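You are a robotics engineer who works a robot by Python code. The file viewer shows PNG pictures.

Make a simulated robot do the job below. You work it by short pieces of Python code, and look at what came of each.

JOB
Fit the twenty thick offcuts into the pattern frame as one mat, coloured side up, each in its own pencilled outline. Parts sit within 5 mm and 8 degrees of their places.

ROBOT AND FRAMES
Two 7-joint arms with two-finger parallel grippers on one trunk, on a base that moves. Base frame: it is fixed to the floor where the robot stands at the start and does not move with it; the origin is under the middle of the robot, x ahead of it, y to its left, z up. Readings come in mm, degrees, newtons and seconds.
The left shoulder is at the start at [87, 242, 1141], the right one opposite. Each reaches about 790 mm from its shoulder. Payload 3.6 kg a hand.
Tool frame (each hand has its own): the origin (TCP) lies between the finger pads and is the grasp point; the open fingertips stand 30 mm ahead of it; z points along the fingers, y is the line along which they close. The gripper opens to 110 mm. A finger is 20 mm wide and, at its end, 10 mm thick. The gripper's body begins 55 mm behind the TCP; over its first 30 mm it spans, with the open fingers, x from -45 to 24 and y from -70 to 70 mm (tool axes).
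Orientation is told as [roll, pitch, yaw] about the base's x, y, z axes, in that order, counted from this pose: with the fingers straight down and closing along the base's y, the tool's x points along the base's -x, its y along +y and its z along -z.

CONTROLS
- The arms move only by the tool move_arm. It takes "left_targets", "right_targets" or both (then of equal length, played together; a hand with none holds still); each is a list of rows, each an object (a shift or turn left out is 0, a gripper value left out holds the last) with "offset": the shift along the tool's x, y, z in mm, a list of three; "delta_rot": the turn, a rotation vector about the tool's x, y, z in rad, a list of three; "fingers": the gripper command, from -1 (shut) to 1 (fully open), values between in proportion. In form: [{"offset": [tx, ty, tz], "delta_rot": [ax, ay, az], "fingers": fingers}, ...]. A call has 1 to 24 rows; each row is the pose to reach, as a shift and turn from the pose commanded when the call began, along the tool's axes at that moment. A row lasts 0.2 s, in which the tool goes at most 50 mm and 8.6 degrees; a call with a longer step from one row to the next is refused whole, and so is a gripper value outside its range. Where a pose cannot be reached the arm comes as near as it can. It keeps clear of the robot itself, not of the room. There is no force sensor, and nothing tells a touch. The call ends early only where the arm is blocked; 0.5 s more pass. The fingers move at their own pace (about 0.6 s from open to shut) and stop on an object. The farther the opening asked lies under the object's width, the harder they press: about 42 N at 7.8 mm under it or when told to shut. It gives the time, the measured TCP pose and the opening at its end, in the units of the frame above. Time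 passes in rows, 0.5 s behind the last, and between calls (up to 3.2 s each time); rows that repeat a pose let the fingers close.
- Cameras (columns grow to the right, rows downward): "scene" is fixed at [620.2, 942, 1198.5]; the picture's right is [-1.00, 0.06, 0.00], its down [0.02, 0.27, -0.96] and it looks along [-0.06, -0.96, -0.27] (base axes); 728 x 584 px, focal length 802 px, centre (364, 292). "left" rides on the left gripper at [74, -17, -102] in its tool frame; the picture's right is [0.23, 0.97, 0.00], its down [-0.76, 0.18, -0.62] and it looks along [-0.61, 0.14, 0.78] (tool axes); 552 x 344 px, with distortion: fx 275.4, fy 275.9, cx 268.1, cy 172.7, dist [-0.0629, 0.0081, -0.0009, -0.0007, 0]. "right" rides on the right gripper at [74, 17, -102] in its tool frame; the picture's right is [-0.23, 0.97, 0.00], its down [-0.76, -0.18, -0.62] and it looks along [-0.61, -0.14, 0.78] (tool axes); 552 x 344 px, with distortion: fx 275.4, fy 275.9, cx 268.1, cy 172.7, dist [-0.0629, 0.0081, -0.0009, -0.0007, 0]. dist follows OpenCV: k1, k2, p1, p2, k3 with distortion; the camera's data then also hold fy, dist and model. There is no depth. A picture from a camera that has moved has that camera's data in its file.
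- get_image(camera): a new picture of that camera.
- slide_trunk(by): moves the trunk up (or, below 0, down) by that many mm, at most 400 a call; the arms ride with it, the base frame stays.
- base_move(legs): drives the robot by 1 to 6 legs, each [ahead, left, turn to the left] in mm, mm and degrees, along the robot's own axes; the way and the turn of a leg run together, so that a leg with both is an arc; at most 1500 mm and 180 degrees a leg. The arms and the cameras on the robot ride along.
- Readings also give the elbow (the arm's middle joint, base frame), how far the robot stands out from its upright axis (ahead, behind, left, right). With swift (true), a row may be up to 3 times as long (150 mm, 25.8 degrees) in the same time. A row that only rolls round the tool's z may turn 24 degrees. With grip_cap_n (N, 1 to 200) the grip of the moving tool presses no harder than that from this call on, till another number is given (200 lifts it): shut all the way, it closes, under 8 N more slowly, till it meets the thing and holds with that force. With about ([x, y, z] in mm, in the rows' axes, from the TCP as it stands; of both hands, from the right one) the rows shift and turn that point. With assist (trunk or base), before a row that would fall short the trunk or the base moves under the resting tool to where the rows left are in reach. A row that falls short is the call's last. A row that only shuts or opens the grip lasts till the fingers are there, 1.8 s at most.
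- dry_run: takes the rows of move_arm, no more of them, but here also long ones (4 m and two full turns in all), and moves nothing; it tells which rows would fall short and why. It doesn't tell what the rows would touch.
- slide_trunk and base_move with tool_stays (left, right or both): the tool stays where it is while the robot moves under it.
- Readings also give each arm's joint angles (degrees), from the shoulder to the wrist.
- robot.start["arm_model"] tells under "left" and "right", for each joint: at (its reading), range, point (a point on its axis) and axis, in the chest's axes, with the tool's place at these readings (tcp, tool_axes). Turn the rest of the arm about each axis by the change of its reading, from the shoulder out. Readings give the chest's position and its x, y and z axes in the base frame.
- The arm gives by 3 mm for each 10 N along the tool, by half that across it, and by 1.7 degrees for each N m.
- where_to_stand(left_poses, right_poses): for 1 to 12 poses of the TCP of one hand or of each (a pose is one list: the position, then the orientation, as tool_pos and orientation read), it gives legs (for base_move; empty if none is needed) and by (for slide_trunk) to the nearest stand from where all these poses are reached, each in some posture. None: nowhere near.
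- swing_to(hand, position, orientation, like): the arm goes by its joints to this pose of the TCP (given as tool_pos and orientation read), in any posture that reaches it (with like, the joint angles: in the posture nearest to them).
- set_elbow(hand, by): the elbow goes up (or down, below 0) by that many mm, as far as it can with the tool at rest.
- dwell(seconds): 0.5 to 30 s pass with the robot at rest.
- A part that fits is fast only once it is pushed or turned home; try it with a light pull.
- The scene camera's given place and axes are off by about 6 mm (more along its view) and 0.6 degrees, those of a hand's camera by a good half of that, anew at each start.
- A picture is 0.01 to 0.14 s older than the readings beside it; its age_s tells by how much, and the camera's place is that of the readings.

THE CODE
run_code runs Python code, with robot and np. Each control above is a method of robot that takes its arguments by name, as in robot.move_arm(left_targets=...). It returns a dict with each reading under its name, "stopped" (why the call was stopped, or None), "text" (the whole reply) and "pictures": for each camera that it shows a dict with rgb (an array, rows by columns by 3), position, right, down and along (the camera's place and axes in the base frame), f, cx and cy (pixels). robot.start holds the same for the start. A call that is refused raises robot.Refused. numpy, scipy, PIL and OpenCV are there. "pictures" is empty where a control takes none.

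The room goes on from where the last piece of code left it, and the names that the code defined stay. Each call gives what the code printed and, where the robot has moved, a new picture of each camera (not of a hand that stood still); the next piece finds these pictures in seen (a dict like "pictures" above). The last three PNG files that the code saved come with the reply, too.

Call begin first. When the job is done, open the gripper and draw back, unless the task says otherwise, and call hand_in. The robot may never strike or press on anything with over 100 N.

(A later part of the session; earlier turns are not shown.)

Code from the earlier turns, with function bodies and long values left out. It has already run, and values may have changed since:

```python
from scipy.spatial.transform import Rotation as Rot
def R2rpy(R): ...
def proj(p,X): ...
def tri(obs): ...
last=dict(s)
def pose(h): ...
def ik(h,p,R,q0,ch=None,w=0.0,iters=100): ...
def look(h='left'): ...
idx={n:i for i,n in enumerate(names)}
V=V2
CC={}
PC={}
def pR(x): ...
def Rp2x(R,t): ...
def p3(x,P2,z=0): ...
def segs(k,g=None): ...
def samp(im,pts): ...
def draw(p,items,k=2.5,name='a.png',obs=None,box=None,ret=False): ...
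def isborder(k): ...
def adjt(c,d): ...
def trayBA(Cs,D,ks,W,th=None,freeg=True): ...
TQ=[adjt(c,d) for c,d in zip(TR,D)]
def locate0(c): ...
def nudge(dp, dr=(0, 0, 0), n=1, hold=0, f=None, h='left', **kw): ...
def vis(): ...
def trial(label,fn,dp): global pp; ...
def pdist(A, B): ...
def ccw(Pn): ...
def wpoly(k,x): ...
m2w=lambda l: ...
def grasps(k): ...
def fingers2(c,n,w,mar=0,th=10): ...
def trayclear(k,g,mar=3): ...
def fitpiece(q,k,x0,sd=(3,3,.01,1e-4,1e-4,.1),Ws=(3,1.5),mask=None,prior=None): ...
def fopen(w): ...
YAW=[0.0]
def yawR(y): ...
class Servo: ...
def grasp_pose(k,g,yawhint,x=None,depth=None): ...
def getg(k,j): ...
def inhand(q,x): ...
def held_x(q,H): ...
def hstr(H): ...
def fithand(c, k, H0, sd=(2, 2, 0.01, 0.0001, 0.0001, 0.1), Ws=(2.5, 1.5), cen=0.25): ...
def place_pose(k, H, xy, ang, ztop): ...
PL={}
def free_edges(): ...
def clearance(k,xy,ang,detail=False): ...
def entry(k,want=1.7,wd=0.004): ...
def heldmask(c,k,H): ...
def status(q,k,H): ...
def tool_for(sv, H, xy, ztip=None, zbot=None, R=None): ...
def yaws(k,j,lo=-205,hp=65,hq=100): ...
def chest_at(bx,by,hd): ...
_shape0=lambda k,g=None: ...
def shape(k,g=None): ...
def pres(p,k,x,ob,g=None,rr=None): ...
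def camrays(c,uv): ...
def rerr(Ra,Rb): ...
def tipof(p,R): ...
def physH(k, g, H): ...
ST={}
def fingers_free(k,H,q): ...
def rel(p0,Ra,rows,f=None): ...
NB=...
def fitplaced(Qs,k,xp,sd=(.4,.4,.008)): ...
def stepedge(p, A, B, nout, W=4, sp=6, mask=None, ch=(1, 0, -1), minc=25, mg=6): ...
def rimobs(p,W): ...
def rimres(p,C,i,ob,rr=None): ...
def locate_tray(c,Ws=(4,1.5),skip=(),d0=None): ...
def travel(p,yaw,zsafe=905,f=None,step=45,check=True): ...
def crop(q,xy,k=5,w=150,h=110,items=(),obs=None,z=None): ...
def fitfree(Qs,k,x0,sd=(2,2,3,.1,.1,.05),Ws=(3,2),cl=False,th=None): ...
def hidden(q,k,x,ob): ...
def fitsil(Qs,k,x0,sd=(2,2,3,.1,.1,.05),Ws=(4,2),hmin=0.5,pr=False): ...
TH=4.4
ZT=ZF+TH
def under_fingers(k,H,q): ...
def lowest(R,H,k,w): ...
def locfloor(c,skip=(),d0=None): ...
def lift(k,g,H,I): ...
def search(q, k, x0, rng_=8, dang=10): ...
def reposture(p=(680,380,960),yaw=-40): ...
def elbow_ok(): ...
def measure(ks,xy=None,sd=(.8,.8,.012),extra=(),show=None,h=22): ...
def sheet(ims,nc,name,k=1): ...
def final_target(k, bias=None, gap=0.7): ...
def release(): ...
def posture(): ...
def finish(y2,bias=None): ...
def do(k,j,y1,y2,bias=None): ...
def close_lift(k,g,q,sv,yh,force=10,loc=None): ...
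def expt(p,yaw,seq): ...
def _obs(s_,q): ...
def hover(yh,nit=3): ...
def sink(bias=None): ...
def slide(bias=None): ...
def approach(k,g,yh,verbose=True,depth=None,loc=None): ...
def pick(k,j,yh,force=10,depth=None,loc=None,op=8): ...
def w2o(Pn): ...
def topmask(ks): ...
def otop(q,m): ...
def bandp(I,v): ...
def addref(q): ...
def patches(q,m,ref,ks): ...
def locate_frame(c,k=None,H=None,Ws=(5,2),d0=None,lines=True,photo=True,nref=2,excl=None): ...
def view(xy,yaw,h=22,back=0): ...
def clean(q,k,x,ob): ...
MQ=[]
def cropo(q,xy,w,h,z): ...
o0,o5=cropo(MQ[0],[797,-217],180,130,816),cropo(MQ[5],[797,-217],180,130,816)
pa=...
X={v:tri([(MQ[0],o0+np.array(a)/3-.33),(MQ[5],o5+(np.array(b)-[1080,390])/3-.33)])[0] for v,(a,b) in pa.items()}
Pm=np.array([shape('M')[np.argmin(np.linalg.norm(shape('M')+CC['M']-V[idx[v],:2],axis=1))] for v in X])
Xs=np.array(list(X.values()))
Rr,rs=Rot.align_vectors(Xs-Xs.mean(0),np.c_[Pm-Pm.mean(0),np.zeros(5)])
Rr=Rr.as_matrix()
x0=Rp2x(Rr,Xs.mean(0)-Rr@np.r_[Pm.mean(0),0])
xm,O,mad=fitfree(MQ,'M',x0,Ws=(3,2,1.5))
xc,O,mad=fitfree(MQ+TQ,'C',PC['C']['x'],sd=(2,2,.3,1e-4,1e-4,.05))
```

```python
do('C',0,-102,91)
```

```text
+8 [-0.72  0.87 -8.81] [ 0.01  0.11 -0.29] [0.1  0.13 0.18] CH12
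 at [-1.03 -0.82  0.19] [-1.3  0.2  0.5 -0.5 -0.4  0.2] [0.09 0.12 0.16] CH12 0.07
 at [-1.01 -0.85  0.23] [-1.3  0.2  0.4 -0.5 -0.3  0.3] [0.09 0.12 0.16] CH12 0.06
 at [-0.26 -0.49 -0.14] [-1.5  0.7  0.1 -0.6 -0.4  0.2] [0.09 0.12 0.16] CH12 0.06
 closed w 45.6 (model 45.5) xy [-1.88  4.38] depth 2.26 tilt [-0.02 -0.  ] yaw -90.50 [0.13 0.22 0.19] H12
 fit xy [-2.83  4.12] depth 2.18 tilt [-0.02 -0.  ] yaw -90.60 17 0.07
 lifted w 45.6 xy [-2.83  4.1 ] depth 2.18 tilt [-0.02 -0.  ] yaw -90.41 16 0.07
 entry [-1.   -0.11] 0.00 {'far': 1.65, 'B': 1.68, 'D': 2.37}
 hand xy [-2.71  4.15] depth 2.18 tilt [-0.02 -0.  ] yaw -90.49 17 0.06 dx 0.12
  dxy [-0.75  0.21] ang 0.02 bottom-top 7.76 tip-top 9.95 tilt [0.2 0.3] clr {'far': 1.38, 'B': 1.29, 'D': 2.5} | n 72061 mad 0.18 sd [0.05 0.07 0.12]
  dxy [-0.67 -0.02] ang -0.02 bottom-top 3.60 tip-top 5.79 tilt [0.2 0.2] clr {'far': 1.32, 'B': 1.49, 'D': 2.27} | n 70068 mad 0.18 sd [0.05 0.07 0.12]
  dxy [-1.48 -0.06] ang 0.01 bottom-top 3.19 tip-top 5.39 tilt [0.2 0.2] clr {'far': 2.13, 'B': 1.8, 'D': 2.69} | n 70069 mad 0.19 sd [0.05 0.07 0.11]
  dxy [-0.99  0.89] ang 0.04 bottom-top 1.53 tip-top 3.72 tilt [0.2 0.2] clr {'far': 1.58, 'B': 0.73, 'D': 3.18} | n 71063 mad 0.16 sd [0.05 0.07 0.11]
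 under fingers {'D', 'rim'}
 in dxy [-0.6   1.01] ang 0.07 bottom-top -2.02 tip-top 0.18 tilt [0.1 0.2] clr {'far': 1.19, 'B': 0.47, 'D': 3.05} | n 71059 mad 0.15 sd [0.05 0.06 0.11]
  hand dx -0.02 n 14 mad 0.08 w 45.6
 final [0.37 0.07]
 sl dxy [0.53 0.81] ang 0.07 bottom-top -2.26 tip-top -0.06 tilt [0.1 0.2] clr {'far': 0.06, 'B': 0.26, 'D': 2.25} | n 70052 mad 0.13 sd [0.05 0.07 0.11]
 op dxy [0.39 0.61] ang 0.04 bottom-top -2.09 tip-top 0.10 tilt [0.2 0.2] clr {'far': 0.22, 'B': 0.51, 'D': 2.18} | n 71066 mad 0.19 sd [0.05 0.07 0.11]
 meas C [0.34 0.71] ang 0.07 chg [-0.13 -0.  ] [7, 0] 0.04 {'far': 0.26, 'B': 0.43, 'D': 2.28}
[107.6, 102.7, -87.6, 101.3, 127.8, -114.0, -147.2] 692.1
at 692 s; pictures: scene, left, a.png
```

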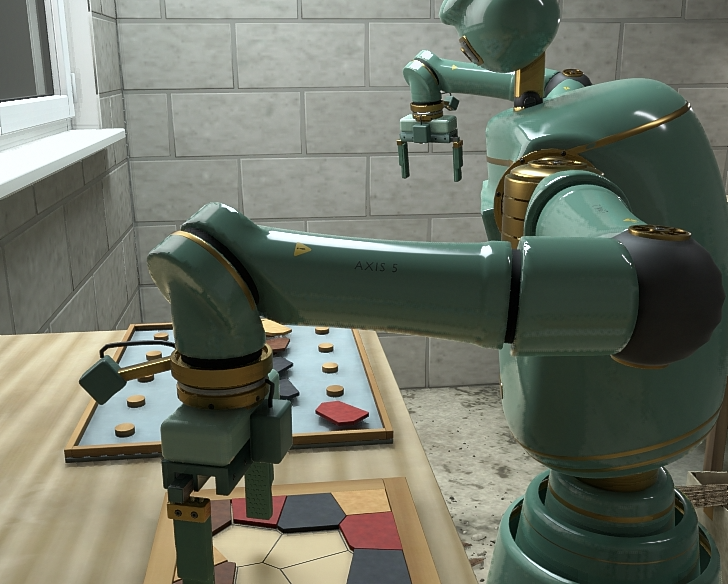

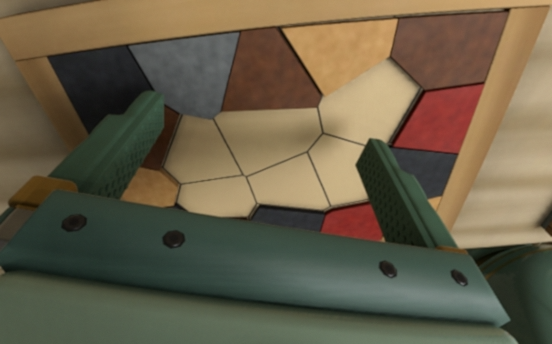

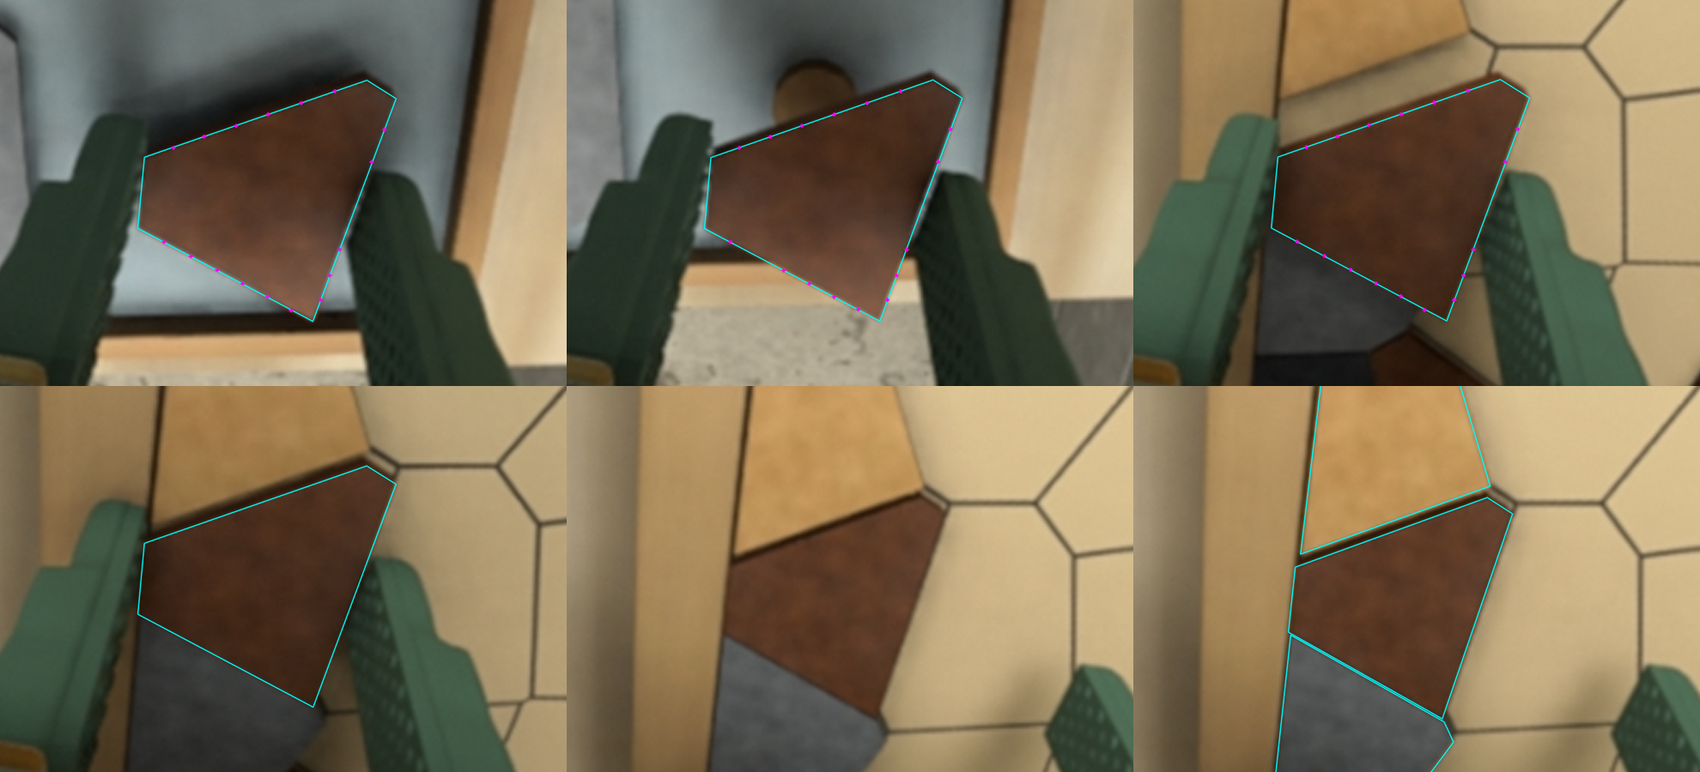

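```python
RING2=[]
for y,xy in ((-195,(690,420)),(-150,(685,470)),(-105,(640,480)),(-60,(615,470)),(-15,(600,410)),(30,(620,355)),(75,(670,345)),(-215,(700,360))):
    if y==-215: continue
    RING2.append(view(xy,y,20)); print(y,RING2[-1]['n'],np.round(RING2[-1]['sd'],2),'%.2f'%RING2[-1]['mad'])
RING2.append(view((700,360),-215,20))
for k in PL:
    x,O,mad=fitplaced(RING2,k,PL[k],(.4,.4,.006)); print(k,np.round(x[:2]-CC[k],2),'%.2f'%np.degrees(x[5]),'chg',np.round(x[:2]-PL[k][:2],2),sorted(set(np.concatenate([o[1][:,0] for o in O]).astype(int).tolist())),sum(len(o[1]) for o in O),'%.2f'%mad); PL[k]=x
import itertools
PL0=dict(PL); memo={}
def ecl(k,S):
    if (k,S) not in memo:
        PL.clear(); PL.update(PL0); PL.update({o:np.r_[CC[o],ZT,0,0,0] for o in S})
        xy,a=entry(k); memo[(k,S)]=(clearance(k,xy,a).min(),np.linalg.norm(xy-CC[k]))
    return memo[(k,S)]
inner='GLHMIN'; res=[]
for pm in itertools.permutations(inner):
    cl=[ecl(k,frozenset(o for o in pm[:i] if o in NB[k]))[0] for i,k in enumerate(pm)]; res.append((sum(np.exp(-np.array(cl)**2/(2*.6**2))),''.join(pm),np.round(cl,2)))
PL.clear(); PL.update(PL0)
res.sort(key=lambda t:t[0])
for r_ in res[:5]+[r_ for r_ in res if r_[1][0]=='M'][:4]: print(r_)
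```

```text
-195 96175 [0.04 0.03 0.03] 0.04
-150 93103 [0.08 0.05 0.09] 0.13
-105 81074 [0.07 0.06 0.09] 0.21
-60 82086 [0.04 0.06 0.08] 0.13
-15 95137 [0.05 0.04 0.05] 0.12
30 94127 [0.07 0.04 0.07] 0.16
75 75076 [0.07 0.06 0.08] 0.15
T [ 0.7  -0.05] -0.15 chg [0. 0.] [] 0 0.00
P [0.41 0.4 ] 0.30 chg [0. 0.] [] 0 0.00
A [ 0.34 -0.24] 0.22 chg [0. 0.] [] 0 0.00
E [-0.7  0.3] -0.30 chg [0. 0.] [] 0 0.00
J [-1.03 -0.1 ] -0.18 chg [0.04 0.16] [3] 10 0.07
O [-0.5   0.25] -0.02 chg [ 0.01 -0.08] [5] 6 0.06
S [-0.51 -0.46] 0.09 chg [-0.05 -0.01] [3] 3 0.03
K [0.56 0.27] 0.01 chg [0.02 0.12] [1, 2] 6 0.13
F [0.4  0.25] 0.20 chg [0.05 0.08] [1] 6 0.00
B [-0.2  -0.05] -0.15 chg [-0.13  0.03] [1] 2 0.04
D [-0.42 -1.01] -0.25 chg [0.06 0.04] [0] 5 0.08
Q [0.28 0.23] 0.14 chg [-0.16 -0.  ] [2] 5 0.03
R [ 0.08 -1.3 ] 0.02 chg [ 0.02 -0.38] [2, 3] 15 0.07
C [0.36 0.71] 0.16 chg [0.02 0.  ] [0] 14 0.00
(np.float64(0.48724503989636603), 'GINMLH', array([1.64, 1.13, 1.66, 1.65, 1.22, 1.23]))
(np.float64(0.48724503989636603), 'IGNMLH', array([1.13, 1.64, 1.66, 1.65, 1.22, 1.23]))
(np.float64(0.48724503989636603), 'INGMLH', array([1.13, 1.66, 1.64, 1.65, 1.22, 1.23]))
(np.float64(0.48724503989636603), 'INMGLH', array([1.13, 1.66, 1.65, 1.64, 1.22, 1.23]))
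(np.float64(0.4883811070619619), 'GINMHL', array([1.64, 1.13, 1.66, 1.65, 1.24, 1.2 ]))
(np.float64(0.5756916485007152), 'MIGLHN', array([1.67, 1.13, 1.64, 1.22, 1.28, 1.21]))
(np.float64(0.5756916485007153), 'MGLIHN', array([1.67, 1.64, 1.22, 1.13, 1.28, 1.21]))
(np.float64(0.5756916485007153), 'MGILHN', array([1.67, 1.64, 1.13, 1.22, 1.28, 1.21]))
(np.float64(0.5770298146559314), 'MIGHLN', array([1.67, 1.13, 1.64, 1.3 , 1.2 , 1.21]))
at 712 s; pictures: scene, left
```

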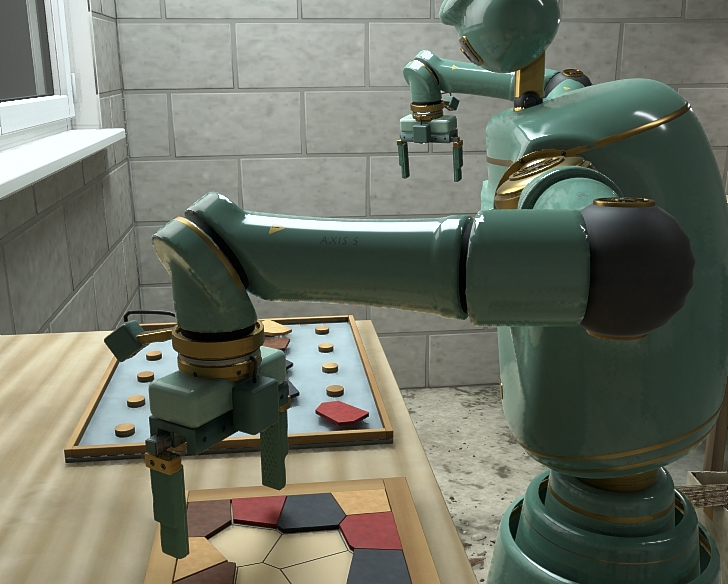

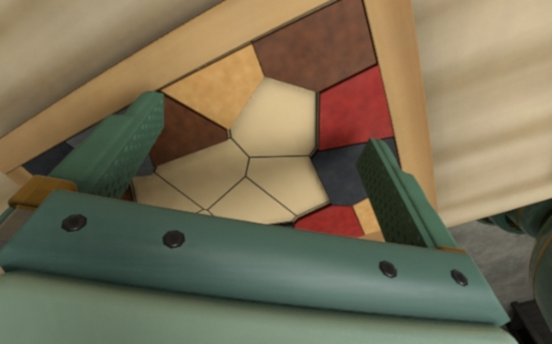

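```python
import inspect
print(pose('left'), YAW)
print({k:np.round(v,2) if not isinstance(v,dict) else v for k,v in PL.items()})
print(ST.keys())
```

```text
(array([700.6, 358.6, 876.6]), array([[ 0.82214404, -0.56927172,  0.00298073],
       [-0.56927952, -0.82213277,  0.00430472],
       [ 0.        , -0.00523596, -0.99998629]])) [-215]
{'T': array([588.6 , 304.33, 826.12,   0.  ,   0.  ,  -0.  ]), 'P': array([5.8210e+02, 5.1234e+02, 8.2612e+02, 0.0000e+00, 0.0000e+00,
       1.0000e-02]), 'A': array([708.83, 516.41, 826.12,   0.  ,   0.  ,   0.  ]), 'E': array([ 7.2437e+02,  3.2085e+02,  8.2612e+02,  0.0000e+00,  0.0000e+00,
       -1.0000e-02]), 'J': array([680.3 , 310.86, 826.12,   0.  ,   0.  ,  -0.  ]), 'O': array([634.47, 317.23, 826.12,   0.  ,   0.  ,  -0.  ]), 'S': array([583.25, 351.87, 826.12,   0.  ,   0.  ,   0.  ]), 'K': array([631.28, 516.86, 826.12,   0.  ,   0.  ,   0.  ]), 'F': array([673.13, 507.07, 826.12,   0.  ,   0.  ,   0.  ]), 'B': array([714.32, 463.25, 826.12,   0.  ,   0.  ,  -0.  ]), 'D': array([724.41, 378.78, 826.12,   0.  ,   0.  ,  -0.  ]), 'Q': array([573.42, 465.74, 826.12,   0.  ,   0.  ,   0.  ]), 'R': array([581.81, 408.97, 826.12,   0.  ,   0.  ,   0.  ]), 'C': array([710.3 , 419.1 , 826.12,   0.  ,   0.  ,   0.  ])}
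dict_keys(['k', 'g', 'H', 'pre', 'c1', 'c2', 'ims', 'entry', 'sv', 'q', 'zt', 'c3', 'q3', 'tmp'])
at 712 s; pictures: none, as the robot has not moved
```

```python
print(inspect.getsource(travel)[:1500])
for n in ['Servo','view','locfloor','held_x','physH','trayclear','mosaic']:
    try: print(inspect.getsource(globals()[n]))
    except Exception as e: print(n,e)
for k in 'GINMHL': print(k,np.round(PC[k]['x'],3),np.round(CC[k],1),[ (g['j'],round(g['w'],1)) for g in grasps(k)])
```

```text
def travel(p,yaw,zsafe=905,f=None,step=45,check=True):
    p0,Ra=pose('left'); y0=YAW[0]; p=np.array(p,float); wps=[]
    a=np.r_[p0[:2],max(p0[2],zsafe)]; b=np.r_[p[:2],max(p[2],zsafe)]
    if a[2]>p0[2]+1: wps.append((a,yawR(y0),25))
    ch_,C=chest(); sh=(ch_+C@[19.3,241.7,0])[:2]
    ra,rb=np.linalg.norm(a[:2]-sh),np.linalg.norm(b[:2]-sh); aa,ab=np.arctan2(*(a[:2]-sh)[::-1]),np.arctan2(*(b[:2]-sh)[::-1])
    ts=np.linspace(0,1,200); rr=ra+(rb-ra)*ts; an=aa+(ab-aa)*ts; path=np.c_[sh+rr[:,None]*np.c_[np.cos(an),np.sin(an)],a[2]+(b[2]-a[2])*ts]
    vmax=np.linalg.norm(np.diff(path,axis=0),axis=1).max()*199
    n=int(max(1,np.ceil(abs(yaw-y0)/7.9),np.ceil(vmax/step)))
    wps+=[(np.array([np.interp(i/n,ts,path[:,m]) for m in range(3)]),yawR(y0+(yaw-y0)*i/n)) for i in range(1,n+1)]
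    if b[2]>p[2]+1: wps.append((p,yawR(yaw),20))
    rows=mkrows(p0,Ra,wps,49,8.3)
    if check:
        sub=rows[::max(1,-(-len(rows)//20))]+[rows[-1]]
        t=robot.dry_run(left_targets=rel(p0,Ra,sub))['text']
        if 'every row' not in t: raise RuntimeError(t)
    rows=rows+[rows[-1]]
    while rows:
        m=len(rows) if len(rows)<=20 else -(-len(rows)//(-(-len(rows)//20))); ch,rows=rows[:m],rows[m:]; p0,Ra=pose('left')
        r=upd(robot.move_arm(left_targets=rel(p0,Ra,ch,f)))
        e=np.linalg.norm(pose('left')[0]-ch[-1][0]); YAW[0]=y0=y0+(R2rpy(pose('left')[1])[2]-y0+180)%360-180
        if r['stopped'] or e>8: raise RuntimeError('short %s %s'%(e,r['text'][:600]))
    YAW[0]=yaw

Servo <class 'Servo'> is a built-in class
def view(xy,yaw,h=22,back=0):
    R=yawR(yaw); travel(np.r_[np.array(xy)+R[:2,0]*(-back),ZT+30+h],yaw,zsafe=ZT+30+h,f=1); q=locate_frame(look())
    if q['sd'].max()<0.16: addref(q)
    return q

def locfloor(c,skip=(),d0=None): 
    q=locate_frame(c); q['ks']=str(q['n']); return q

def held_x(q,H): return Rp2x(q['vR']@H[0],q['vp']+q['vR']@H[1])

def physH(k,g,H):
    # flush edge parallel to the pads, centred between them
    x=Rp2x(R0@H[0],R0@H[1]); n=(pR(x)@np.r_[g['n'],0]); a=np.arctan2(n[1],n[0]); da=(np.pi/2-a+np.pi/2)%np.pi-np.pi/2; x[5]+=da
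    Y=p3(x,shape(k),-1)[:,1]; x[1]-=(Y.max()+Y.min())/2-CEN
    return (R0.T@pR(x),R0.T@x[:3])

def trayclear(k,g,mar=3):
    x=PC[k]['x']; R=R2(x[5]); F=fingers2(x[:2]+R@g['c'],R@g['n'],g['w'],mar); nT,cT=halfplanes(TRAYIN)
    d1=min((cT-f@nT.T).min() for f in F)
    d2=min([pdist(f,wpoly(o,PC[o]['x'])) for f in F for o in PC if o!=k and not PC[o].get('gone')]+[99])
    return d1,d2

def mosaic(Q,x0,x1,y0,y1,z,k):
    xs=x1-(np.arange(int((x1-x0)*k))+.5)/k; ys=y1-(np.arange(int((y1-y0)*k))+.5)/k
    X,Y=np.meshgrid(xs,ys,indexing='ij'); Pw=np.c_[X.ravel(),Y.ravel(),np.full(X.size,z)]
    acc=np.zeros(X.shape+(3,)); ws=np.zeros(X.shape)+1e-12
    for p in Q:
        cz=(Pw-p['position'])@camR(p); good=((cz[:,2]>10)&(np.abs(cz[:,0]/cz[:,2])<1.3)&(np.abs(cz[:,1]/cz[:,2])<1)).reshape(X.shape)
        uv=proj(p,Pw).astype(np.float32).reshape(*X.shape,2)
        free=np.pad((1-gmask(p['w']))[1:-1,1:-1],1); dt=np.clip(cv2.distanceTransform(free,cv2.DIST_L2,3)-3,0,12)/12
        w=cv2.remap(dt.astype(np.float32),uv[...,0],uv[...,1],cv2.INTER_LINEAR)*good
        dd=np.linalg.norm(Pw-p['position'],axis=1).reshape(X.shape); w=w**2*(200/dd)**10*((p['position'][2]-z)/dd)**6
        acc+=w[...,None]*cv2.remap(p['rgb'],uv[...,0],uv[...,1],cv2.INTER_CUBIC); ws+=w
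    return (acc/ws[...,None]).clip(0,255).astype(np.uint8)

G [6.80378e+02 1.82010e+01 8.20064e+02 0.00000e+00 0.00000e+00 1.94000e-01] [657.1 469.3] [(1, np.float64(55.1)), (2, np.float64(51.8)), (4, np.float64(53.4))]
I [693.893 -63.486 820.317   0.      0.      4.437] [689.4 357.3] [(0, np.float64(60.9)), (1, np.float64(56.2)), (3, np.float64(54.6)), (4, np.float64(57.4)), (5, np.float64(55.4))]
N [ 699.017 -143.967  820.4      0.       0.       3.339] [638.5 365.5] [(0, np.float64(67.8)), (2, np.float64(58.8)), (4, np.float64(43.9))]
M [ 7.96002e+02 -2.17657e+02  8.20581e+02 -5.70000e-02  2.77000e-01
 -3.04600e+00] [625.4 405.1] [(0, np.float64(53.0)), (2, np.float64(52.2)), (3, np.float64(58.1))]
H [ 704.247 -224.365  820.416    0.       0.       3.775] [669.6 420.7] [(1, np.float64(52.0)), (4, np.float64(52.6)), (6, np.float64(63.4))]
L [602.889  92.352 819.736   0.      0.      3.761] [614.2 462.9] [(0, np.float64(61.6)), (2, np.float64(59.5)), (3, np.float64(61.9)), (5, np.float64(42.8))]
at 712 s; pictures: none, as the robot has not moved
```

```python
posture(); pick('G',4,-19); hover(-30)
```

```text
+8 [-0.3  -0.53 -9.48] [0.01 0.01 0.14] [0.08 0.08 0.08] GIN3
 at [-0.15 -0.07  0.4 ] [ 0.3 -0.5  0.3 -0.5 -0.4  0.4] [0.08 0.09 0.08] GIN3 0.06
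 closed w 53.4 (model 53.4) xy [0.64 6.72] depth 2.81 tilt [0.01 0.06] yaw 30.34 [0.15 0.18 0.07] IN3
 fit xy [-0.08  6.55] depth 2.71 tilt [0.01 0.06] yaw 30.60 18 0.06
 lifted w 53.4 xy [0.03 6.47] depth 2.71 tilt [0.01 0.06] yaw 30.63 20 0.07
 entry [-0.67 -0.74] 0.01 {'K': 1.64, 'F': 2.74, 'B': 1.64}
 hand xy [-0.1   6.56] depth 2.71 tilt [0.01 0.06] yaw 30.65 18 0.04 dx -0.07
  dxy [-0.47 -1.19] ang 0.25 bottom-top 6.46 tip-top 8.14 tilt [-0.  -0.2] clr {'K': 2.11, 'F': 3.08, 'B': 1.31} | n 26106 mad 0.10 sd [0.06 0.05 0.05]
  dxy [-0.38 -1.25] ang 0.28 bottom-top 5.04 tip-top 6.72 tilt [ 0.  -0.2] clr {'K': 2.2, 'F': 3.07, 'B': 1.21} | n 26103 mad 0.10 sd [0.06 0.05 0.05]
  dxy [-1.1  -0.15] ang 0.32 bottom-top 3.46 tip-top 5.15 tilt [-0.  -0.2] clr {'K': 0.88, 'F': 2.46, 'B': 2.17} | n 25108 mad 0.08 sd [0.06 0.05 0.05]
  dxy [-0.7  -1.22] ang 0.31 bottom-top 2.01 tip-top 3.69 tilt [-0.  -0.2] clr {'K': 2.01, 'F': 3.2, 'B': 1.53} | n 25108 mad 0.09 sd [0.06 0.05 0.05]
at 730 s; pictures: scene, left, a.png
```

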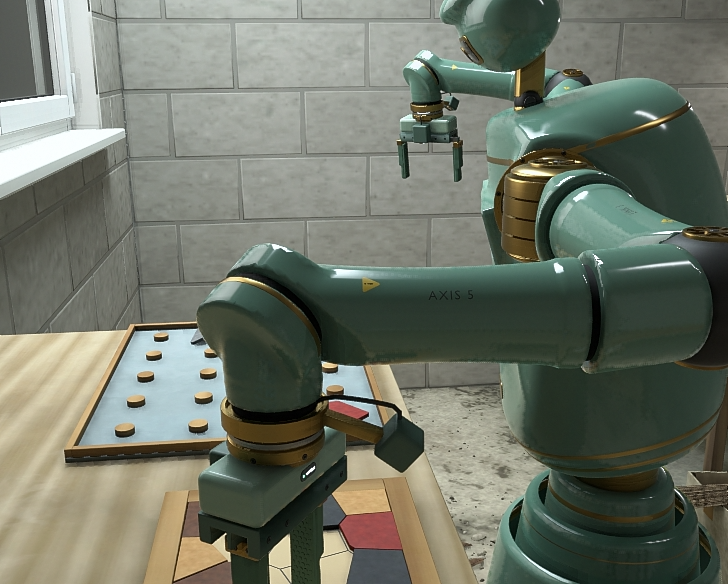

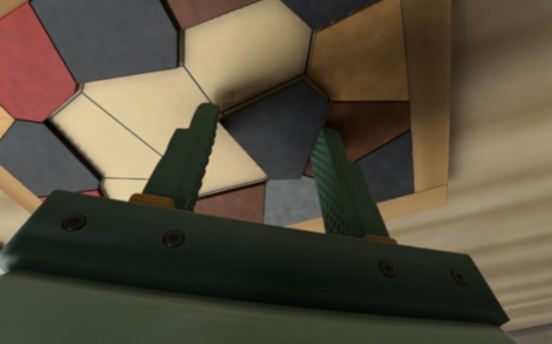

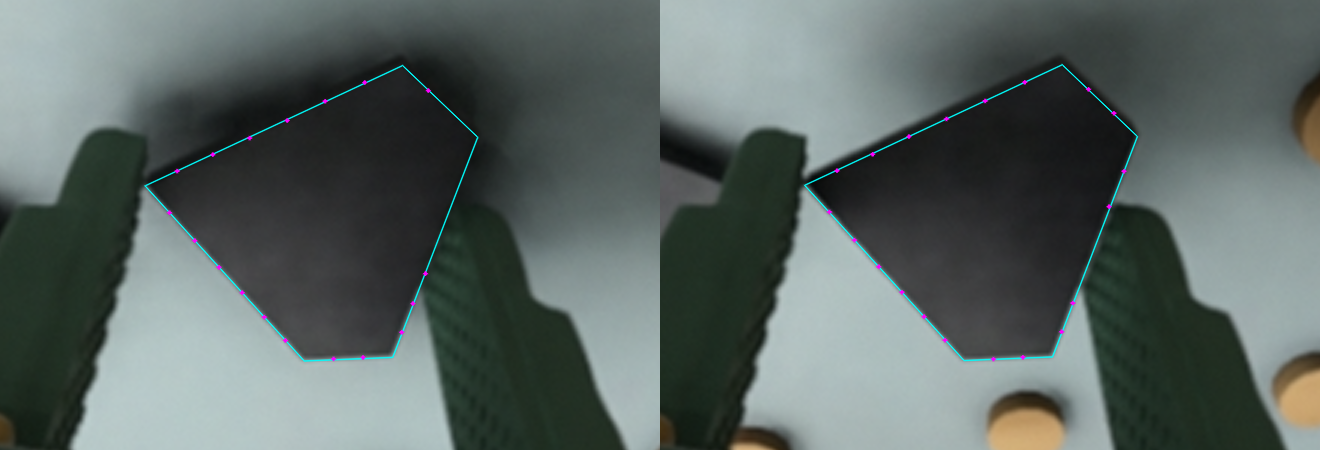

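```python
def rest():
    sink(); release(); k=ST['k']; measure([k],sd=(.5,.5,.008),extra=[ST['q']]); print(last['left_joint angles'],last['time_s'])
rest()
```

```text
under fingers {'F'}
 in dxy [-0.1  -1.19] ang 0.31 bottom-top -0.92 tip-top 0.76 tilt [ 0.  -0.2] clr {'K': 2.29, 'F': 2.87, 'B': 0.94} | n 25109 mad 0.08 sd [0.06 0.05 0.05]
  hand dx -0.00 n 10 mad 0.05 w 53.4
 final [0.42 0.68]
 sl dxy [ 0.31 -0.19] ang 0.31 bottom-top -1.38 tip-top 0.30 tilt [ 0.  -0.2] clr {'K': 1.64, 'F': 1.8, 'B': 0.8} | n 26107 mad 0.09 sd [0.06 0.05 0.05]
 op dxy [ 0.7  -0.24] ang 0.30 bottom-top -0.85 tip-top 0.83 tilt [-0.  -0.2] clr {'K': 1.88, 'F': 1.65, 'B': 0.41} | n 23104 mad 0.10 sd [0.06 0.05 0.06]
 meas G [-0.13 -0.36] ang -0.01 chg [-0.64 -0.14] [6, 6, 6] 0.01 {'K': 1.58, 'F': 2.13, 'B': 1.22}
[121.8, 112.9, -95.3, 102.1, 129.4, -123.6, -141.2] 739.1
at 739 s; pictures: scene, left, a.png
```

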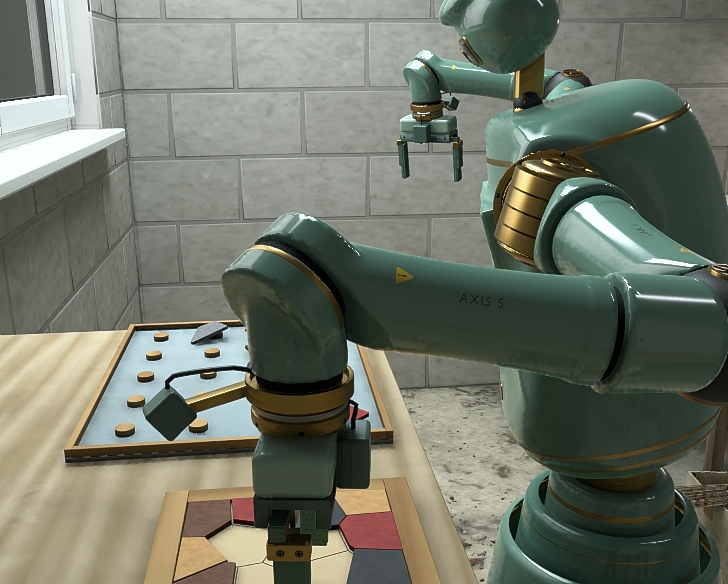

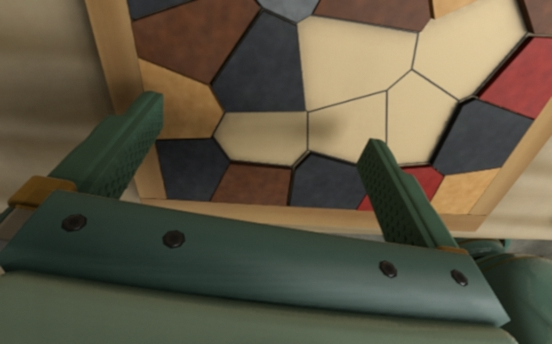

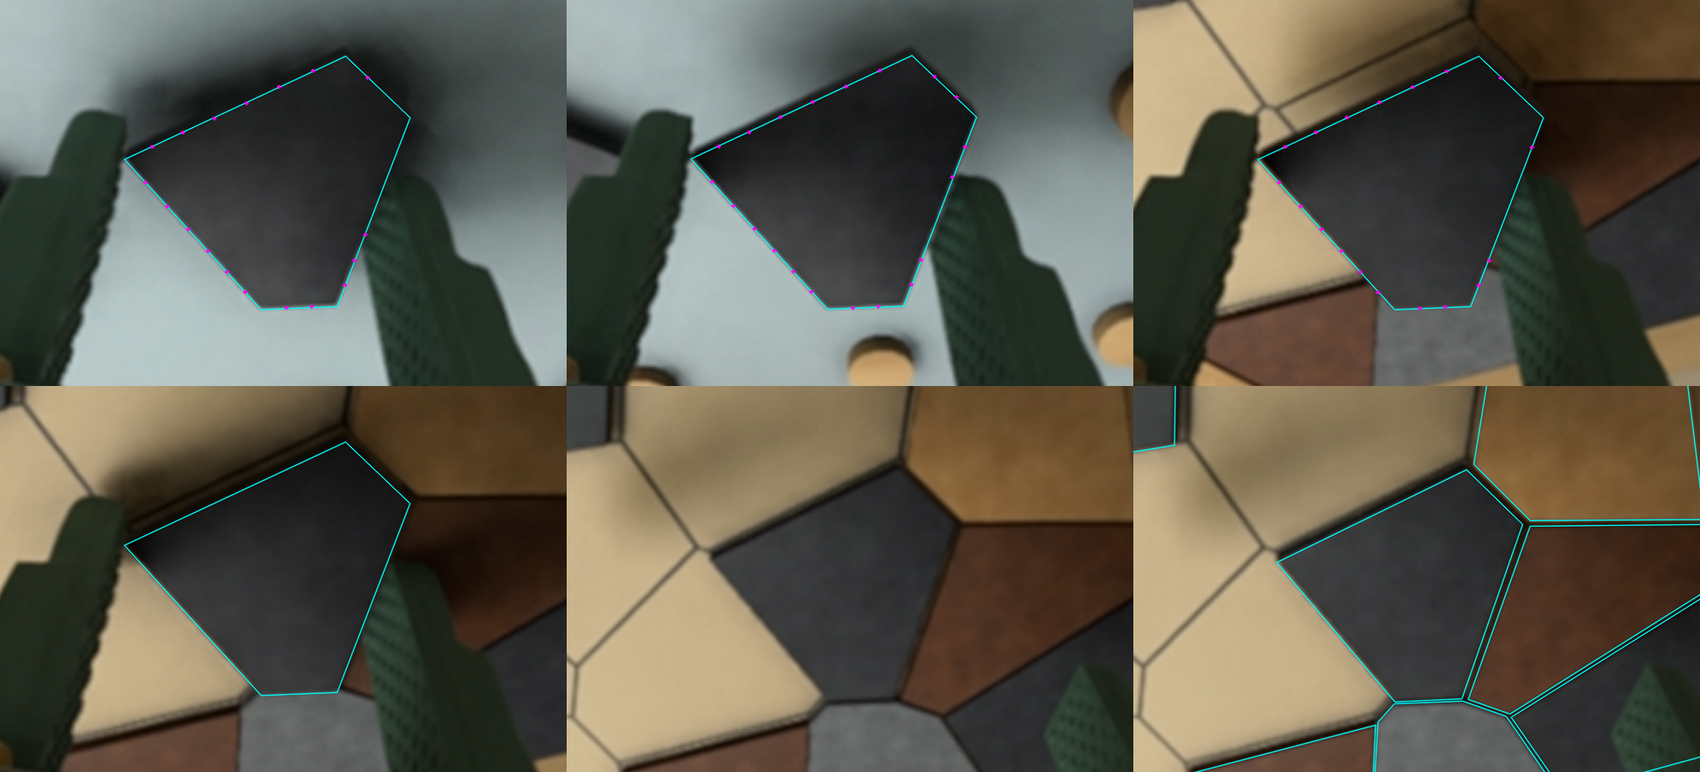

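```python
for k in 'INMHL':
    e=entry(k); print(k,np.round(e[0]-CC[k],2),round(np.degrees(e[1]),2),clearance(k,e[0],e[1],True))
posture(); pick('I',1,-35); hover(71)
```

```text
I [-1.64  1.18] -0.25 {'E': 2.7, 'J': 2.42, 'O': 1.13, 'D': 1.16, 'C': 1.5}
N [-0.03  0.55] -0.02 {'O': 1.66, 'S': 2.07}
M [ 0.56 -0.1 ] 0.02 {'S': 2.48, 'R': 1.67, 'G': 3.31}
H [-0.11 -0.63] -0.01 {'B': 1.68, 'C': 1.79, 'G': 1.66}
L [ 0.19 -1.22] -0.01 {'P': 2.57, 'K': 2.91, 'Q': 1.23, 'R': 1.51, 'G': 1.21}
 +8 [ 0.24 -0.68 -9.09] [-0.09 -0.22  0.14] [0.1  0.08 0.18] INH2
 at [ 0.01  0.19 -0.18] [ 0.6  0.4  1.2 -0.6 -0.5  0.3] [0.11 0.11 0.22] INH2 0.03
 closed w 56.1 (model 56.2) xy [3.68 3.53] depth 2.47 tilt [ 0.06 -0.4 ] yaw -70.61 [0.22 0.36 0.31] NH2
 fit xy [3.59 3.43] depth 2.45 tilt [ 0.06 -0.4 ] yaw -70.47 17 0.10
 lifted w 56.1 xy [3.72 3.25] depth 2.45 tilt [ 0.06 -0.4 ] yaw -70.39 18 0.02
 entry [-1.64  1.18] -0.25 {'E': 2.7, 'J': 2.42, 'O': 1.13, 'D': 1.16, 'C': 1.5}
 hand xy [3.82 3.36] depth 2.45 tilt [ 0.06 -0.4 ] yaw -70.13 21 0.06 dx 0.17
  dxy [-1.14  0.05] ang -0.48 bottom-top 7.32 tip-top 9.28 tilt [-0.  -0.4] clr {'E': 1.57, 'J': 1.39, 'O': 0.8, 'D': 1.32, 'C': 2.4} | n 14141 mad 0.12 sd [0.06 0.06 0.07]
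  dxy [-1.64  2.03] ang -0.38 bottom-top 3.89 tip-top 5.85 tilt [-0.2 -0.4] clr {'E': 3.23, 'J': 3.19, 'O': 1.68, 'D': 0.65, 'C': 0.68} | n 14140 mad 0.12 sd [0.06 0.06 0.07]
  dxy [-2.34  0.86] ang -0.43 bottom-top 2.31 tip-top 4.25 tilt [0.4 0.1] clr {'E': 3.03, 'J': 1.85, 'O': 0.39, 'D': 1.88, 'C': 2.01} | n 13145 mad 0.12 sd [0.05 0.06 0.07]
  dxy [-2.02  0.87] ang 0.07 bottom-top 0.93 tip-top 2.85 tilt [-0.   0.2] clr {'E': 2.73, 'J': 1.96, 'O': 0.61, 'D': 1.54, 'C': 1.95} | n 13139 mad 0.12 sd [0.05 0.06 0.07]
at 757 s; pictures: scene, left, a.png
```

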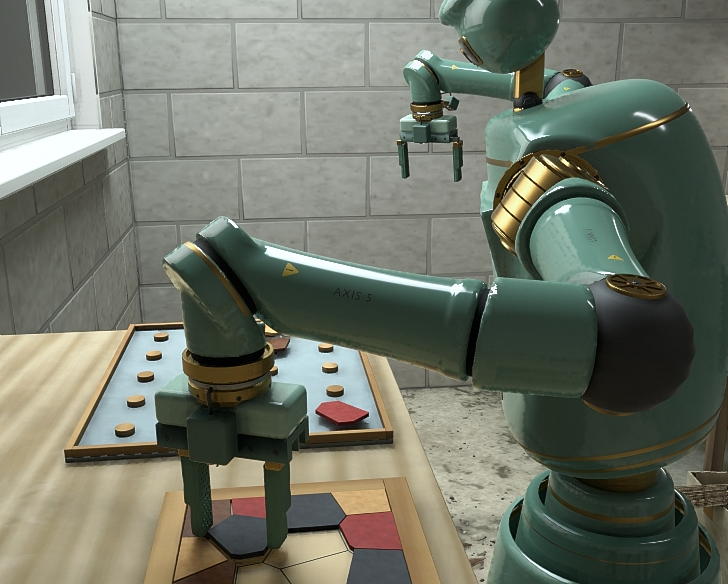

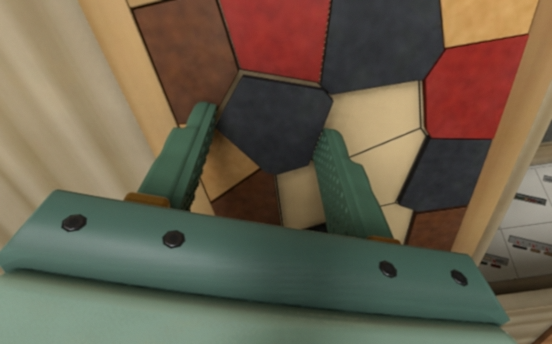

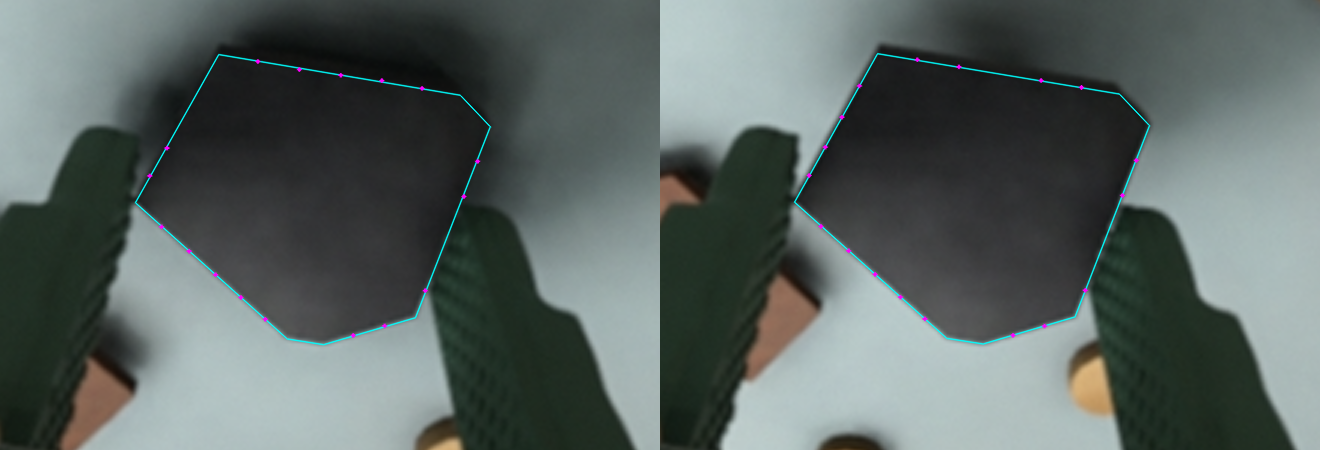

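```python
rest()
```

```text
under fingers {'E', 'D'}
 in dxy [-1.69  0.95] ang 0.07 bottom-top -1.59 tip-top 0.33 tilt [0.  0.2] clr {'E': 2.52, 'J': 2.13, 'O': 0.92, 'D': 1.22, 'C': 1.77} | n 13136 mad 0.12 sd [0.05 0.06 0.07]
  hand dx 0.08 n 19 mad 0.16 w 56.1
 final [-0.22 -0.21]
 sl dxy [-1.42  0.77] ang 0.05 bottom-top -1.94 tip-top -0.02 tilt [-0.   0.1] clr {'E': 2.2, 'J': 2.03, 'O': 1.01, 'D': 1.11, 'C': 1.86} | n 13140 mad 0.11 sd [0.05 0.06 0.07]
 sl dxy [-0.1  -0.46] ang 0.04 bottom-top -1.37 tip-top 0.56 tilt [-0.   0.1] clr {'E': 0.4, 'J': 1.22, 'O': 1.24, 'D': 0.72, 'C': 2.63} | n 13134 mad 0.13 sd [0.05 0.06 0.07]
 op dxy [-0.12  0.07] ang 0.04 bottom-top -1.49 tip-top 0.43 tilt [0.  0.1] clr {'E': 0.75, 'J': 1.72, 'O': 1.56, 'D': 0.44, 'C': 2.14} | n 12138 mad 0.13 sd [0.05 0.06 0.07]
 meas I [-0.17 -0.49] ang -0.03 chg [-0.06 -0.29] [2, 7, 2] 0.03 {'E': 0.46, 'J': 1.19, 'O': 1.18, 'D': 0.82, 'C': 2.67}
[147.0, 108.2, -116.3, 115.8, 134.2, -134.3, -143.7] 771.6
at 772 s; pictures: scene, left, a.png
```

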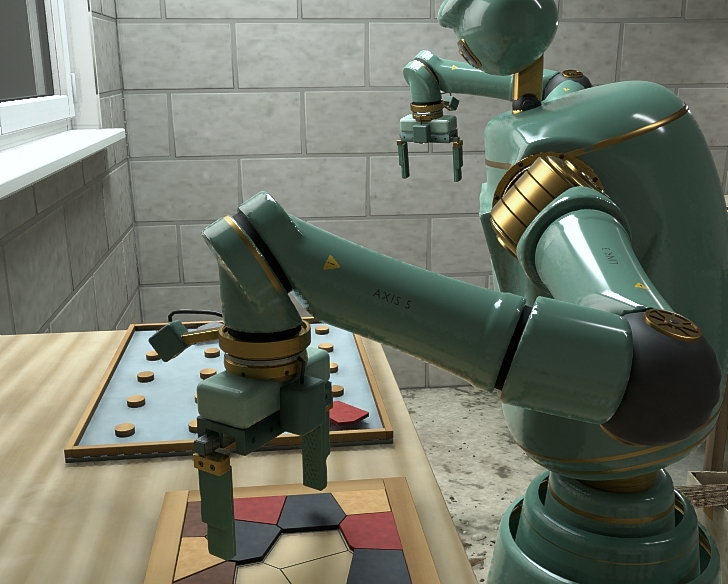

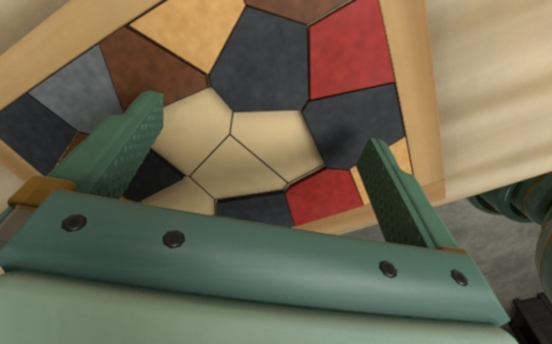

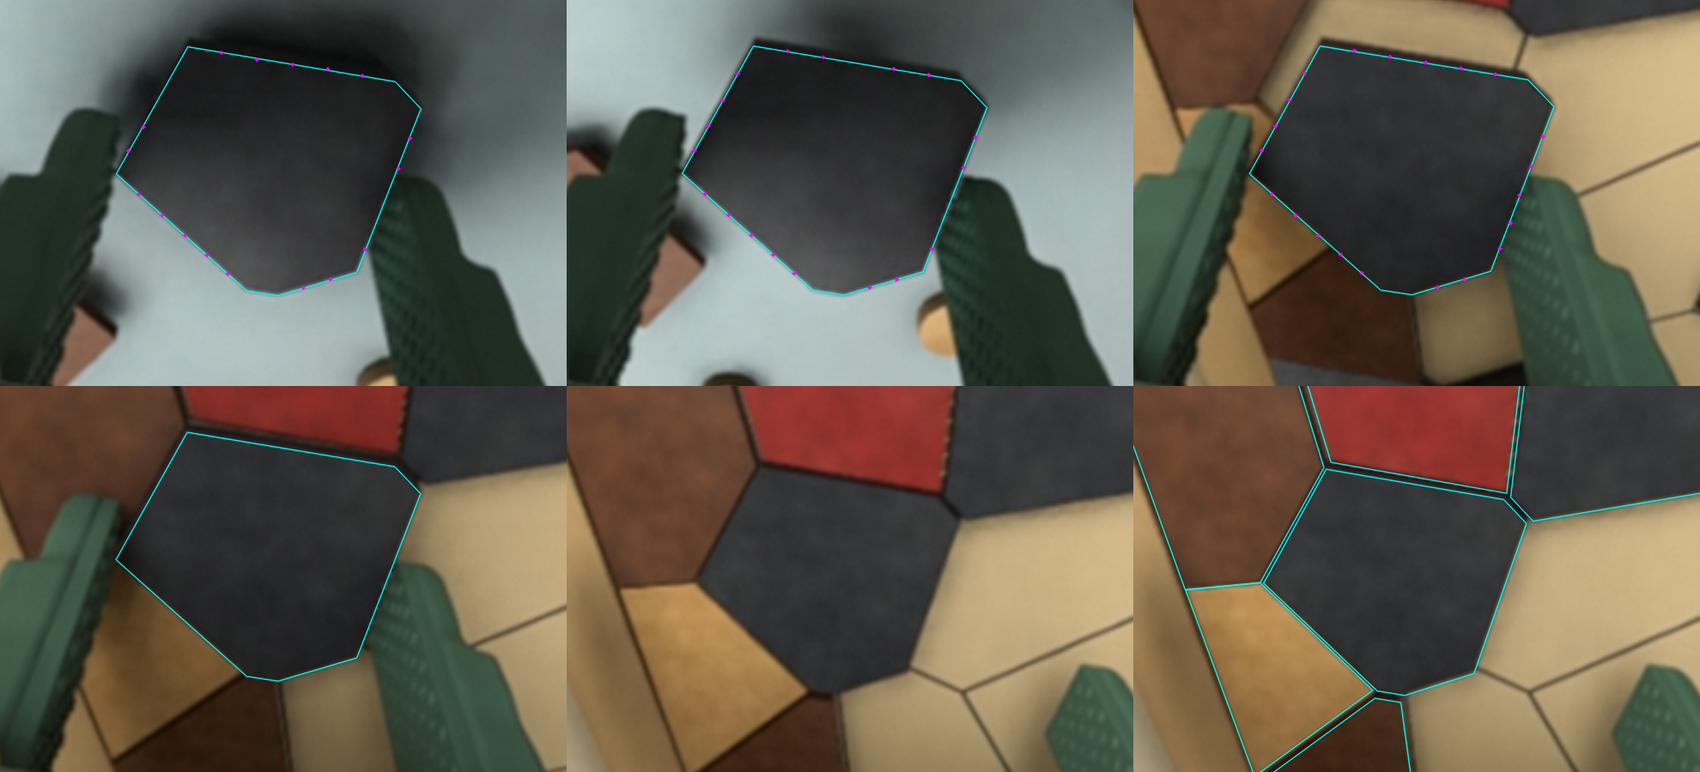

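```python
import itertools
PL0=dict(PL); res=[]
for order in itertools.permutations('NMHL'):
    cl=[]
    for k in order:
        e=entry(k); cl.append(round(float(clearance(k,e[0],e[1]).min()),2)); f,_=final_target(k); PL[k]=np.r_[f,ZT,0,0,0]
    for k in order: del PL[k]
    res.append((min(cl),sum(cl),''.join(order),cl))
for r in sorted(res,reverse=True): print(r)
```

```text
(1.21, 5.9399999999999995, 'NLMH', [1.67, 1.21, 1.66, 1.4])
(1.21, 5.9399999999999995, 'LNMH', [1.21, 1.67, 1.66, 1.4])
(1.21, 5.93, 'LHMN', [1.21, 1.46, 1.65, 1.61])
(1.21, 5.88, 'LHNM', [1.21, 1.46, 1.65, 1.56])
(1.21, 5.83, 'NLHM', [1.67, 1.21, 1.4, 1.55])
(1.21, 5.83, 'LNHM', [1.21, 1.67, 1.4, 1.55])
(1.21, 5.72, 'LMHN', [1.21, 1.66, 1.43, 1.42])
(1.21, 5.7, 'LMNH', [1.21, 1.66, 1.46, 1.37])
(1.16, 5.89, 'NMLH', [1.67, 1.66, 1.16, 1.4])
(1.14, 5.76, 'NHML', [1.67, 1.4, 1.55, 1.14])
(1.14, 5.76, 'NHLM', [1.67, 1.4, 1.14, 1.55])
(1.13, 5.83, 'HLMN', [1.45, 1.13, 1.65, 1.6])
(1.13, 5.79, 'HNML', [1.45, 1.65, 1.56, 1.13])
(1.13, 5.79, 'HNLM', [1.45, 1.65, 1.13, 1.56])
(1.13, 5.79, 'HLNM', [1.45, 1.13, 1.65, 1.56])
(1.12, 5.57, 'MHNL', [1.67, 1.45, 1.33, 1.12])
(1.12, 5.57, 'MHLN', [1.67, 1.45, 1.12, 1.33])
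(1.12, 5.5600000000000005, 'MLHN', [1.67, 1.12, 1.45, 1.32])
(1.12, 5.5, 'MNLH', [1.67, 1.32, 1.12, 1.39])
(1.12, 5.5, 'MNHL', [1.67, 1.32, 1.39, 1.12])
(1.12, 5.5, 'MLNH', [1.67, 1.12, 1.32, 1.39])
(1.11, 5.84, 'NMHL', [1.67, 1.66, 1.4, 1.11])
(1.09, 5.68, 'HMNL', [1.45, 1.65, 1.49, 1.09])
(1.09, 5.68, 'HMLN', [1.45, 1.65, 1.09, 1.49])
at 772 s; pictures: none, as the robot has not moved
```

```python
k='M'; g=getg('M',2)
for yh in (28,-152):
    pg,Rg=grasp_pose(k,g,yh); print(np.round(pg,1),np.round(R2rpy(Rg),1),np.round(tipof(pg,Rg),1))
print(g, trayclear(k,g))
print(np.round(p3(PC['M']['x'],shape('M'),0),1))
Qm=[]
for y,xy in [(-60,(775,-205)),(-10,(780,-210)),(28,(785,-212))]:
    travel([xy[0],xy[1],880],y,f=fopen(90)); nudge((0,0,0),n=2); q=locate_tray(look()); Qm.append(q); print(y,q['ks'],np.round(q['d'],2),np.round(q['sd'],2),q['mad'],last['left_joint angles'])
x,O,mad=fitfree(Qm,'M',PC['M']['x']); print(np.round(x[:3],2),np.round(np.degrees(x[3:]),2),np.round(x-PC['M']['x'],3),[len(o[1]) for o in O],mad)
sheet([draw(q,[('M',x)],3,box=(170,30,390,200),ret=True,obs=o[1][:,3:5]) for q,o in zip(Qm,O)],3,'a.png')
```

```text
[ 807.1 -218.9  846.3] [ 4.6 15.6 28.2] [ 798.9 -220.5  817.5]
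[ 807.1 -218.9  846.3] [  -4.6  -15.6 -151.8] [ 798.9 -220.5  817.5]
{'j': 2, 'n': array([ 0.37510768, -0.92698125]), 't': array([0.92698125, 0.37510768]), 'w': np.float64(52.16356224205494), 'c': array([-3.36265698,  3.06589036]), 'mg': np.float64(27.000462913763215), 'off': np.float64(-1.9670809565668206), 'al': [np.float64(9.41350873396237), np.float64(58.08045118919012)], 'ts': np.float64(-3.0)} (np.float64(2.5432156637899084), np.float64(42.0145052747946))
[[ 813.9 -242.2  816.9]
 [ 817.4 -188.3  812.8]
 [ 813.2 -183.6  813.7]
 [ 764.9 -209.5  829. ]
 [ 788.8 -250.6  824.6]]
-60 H12 [-0.04  0.58  1.   -0.46 -0.12  0.11] [0.18 0.21 0.17] 0.0204348462674587 [125.0, 1.8, -116.6, 71.2, 142.7, -86.9, 37.6]
-10 NH12 [ 0.94  1.31  0.61 -0.48 -0.33  0.09] [0.13 0.14 0.23] 0.017740373088349644 [122.9, 1.2, -114.6, 68.8, 141.2, -89.0, 88.5]
28 NH13 [-0.09  1.44 -1.08 -0.57 -0.28  0.12] [0.16 0.1  0.25] 0.044981085738492466 [123.3, 0.8, -115.7, 67.3, 142.5, -88.7, 124.9]
[ 796.2  -217.63  820.18] [  -3.29   15.74 -174.38] [ 0.202  0.026 -0.406 -0.    -0.003  0.002] [23, 23, 22] 0.07634720151496377
at 784 s; pictures: scene, left, a.png
```

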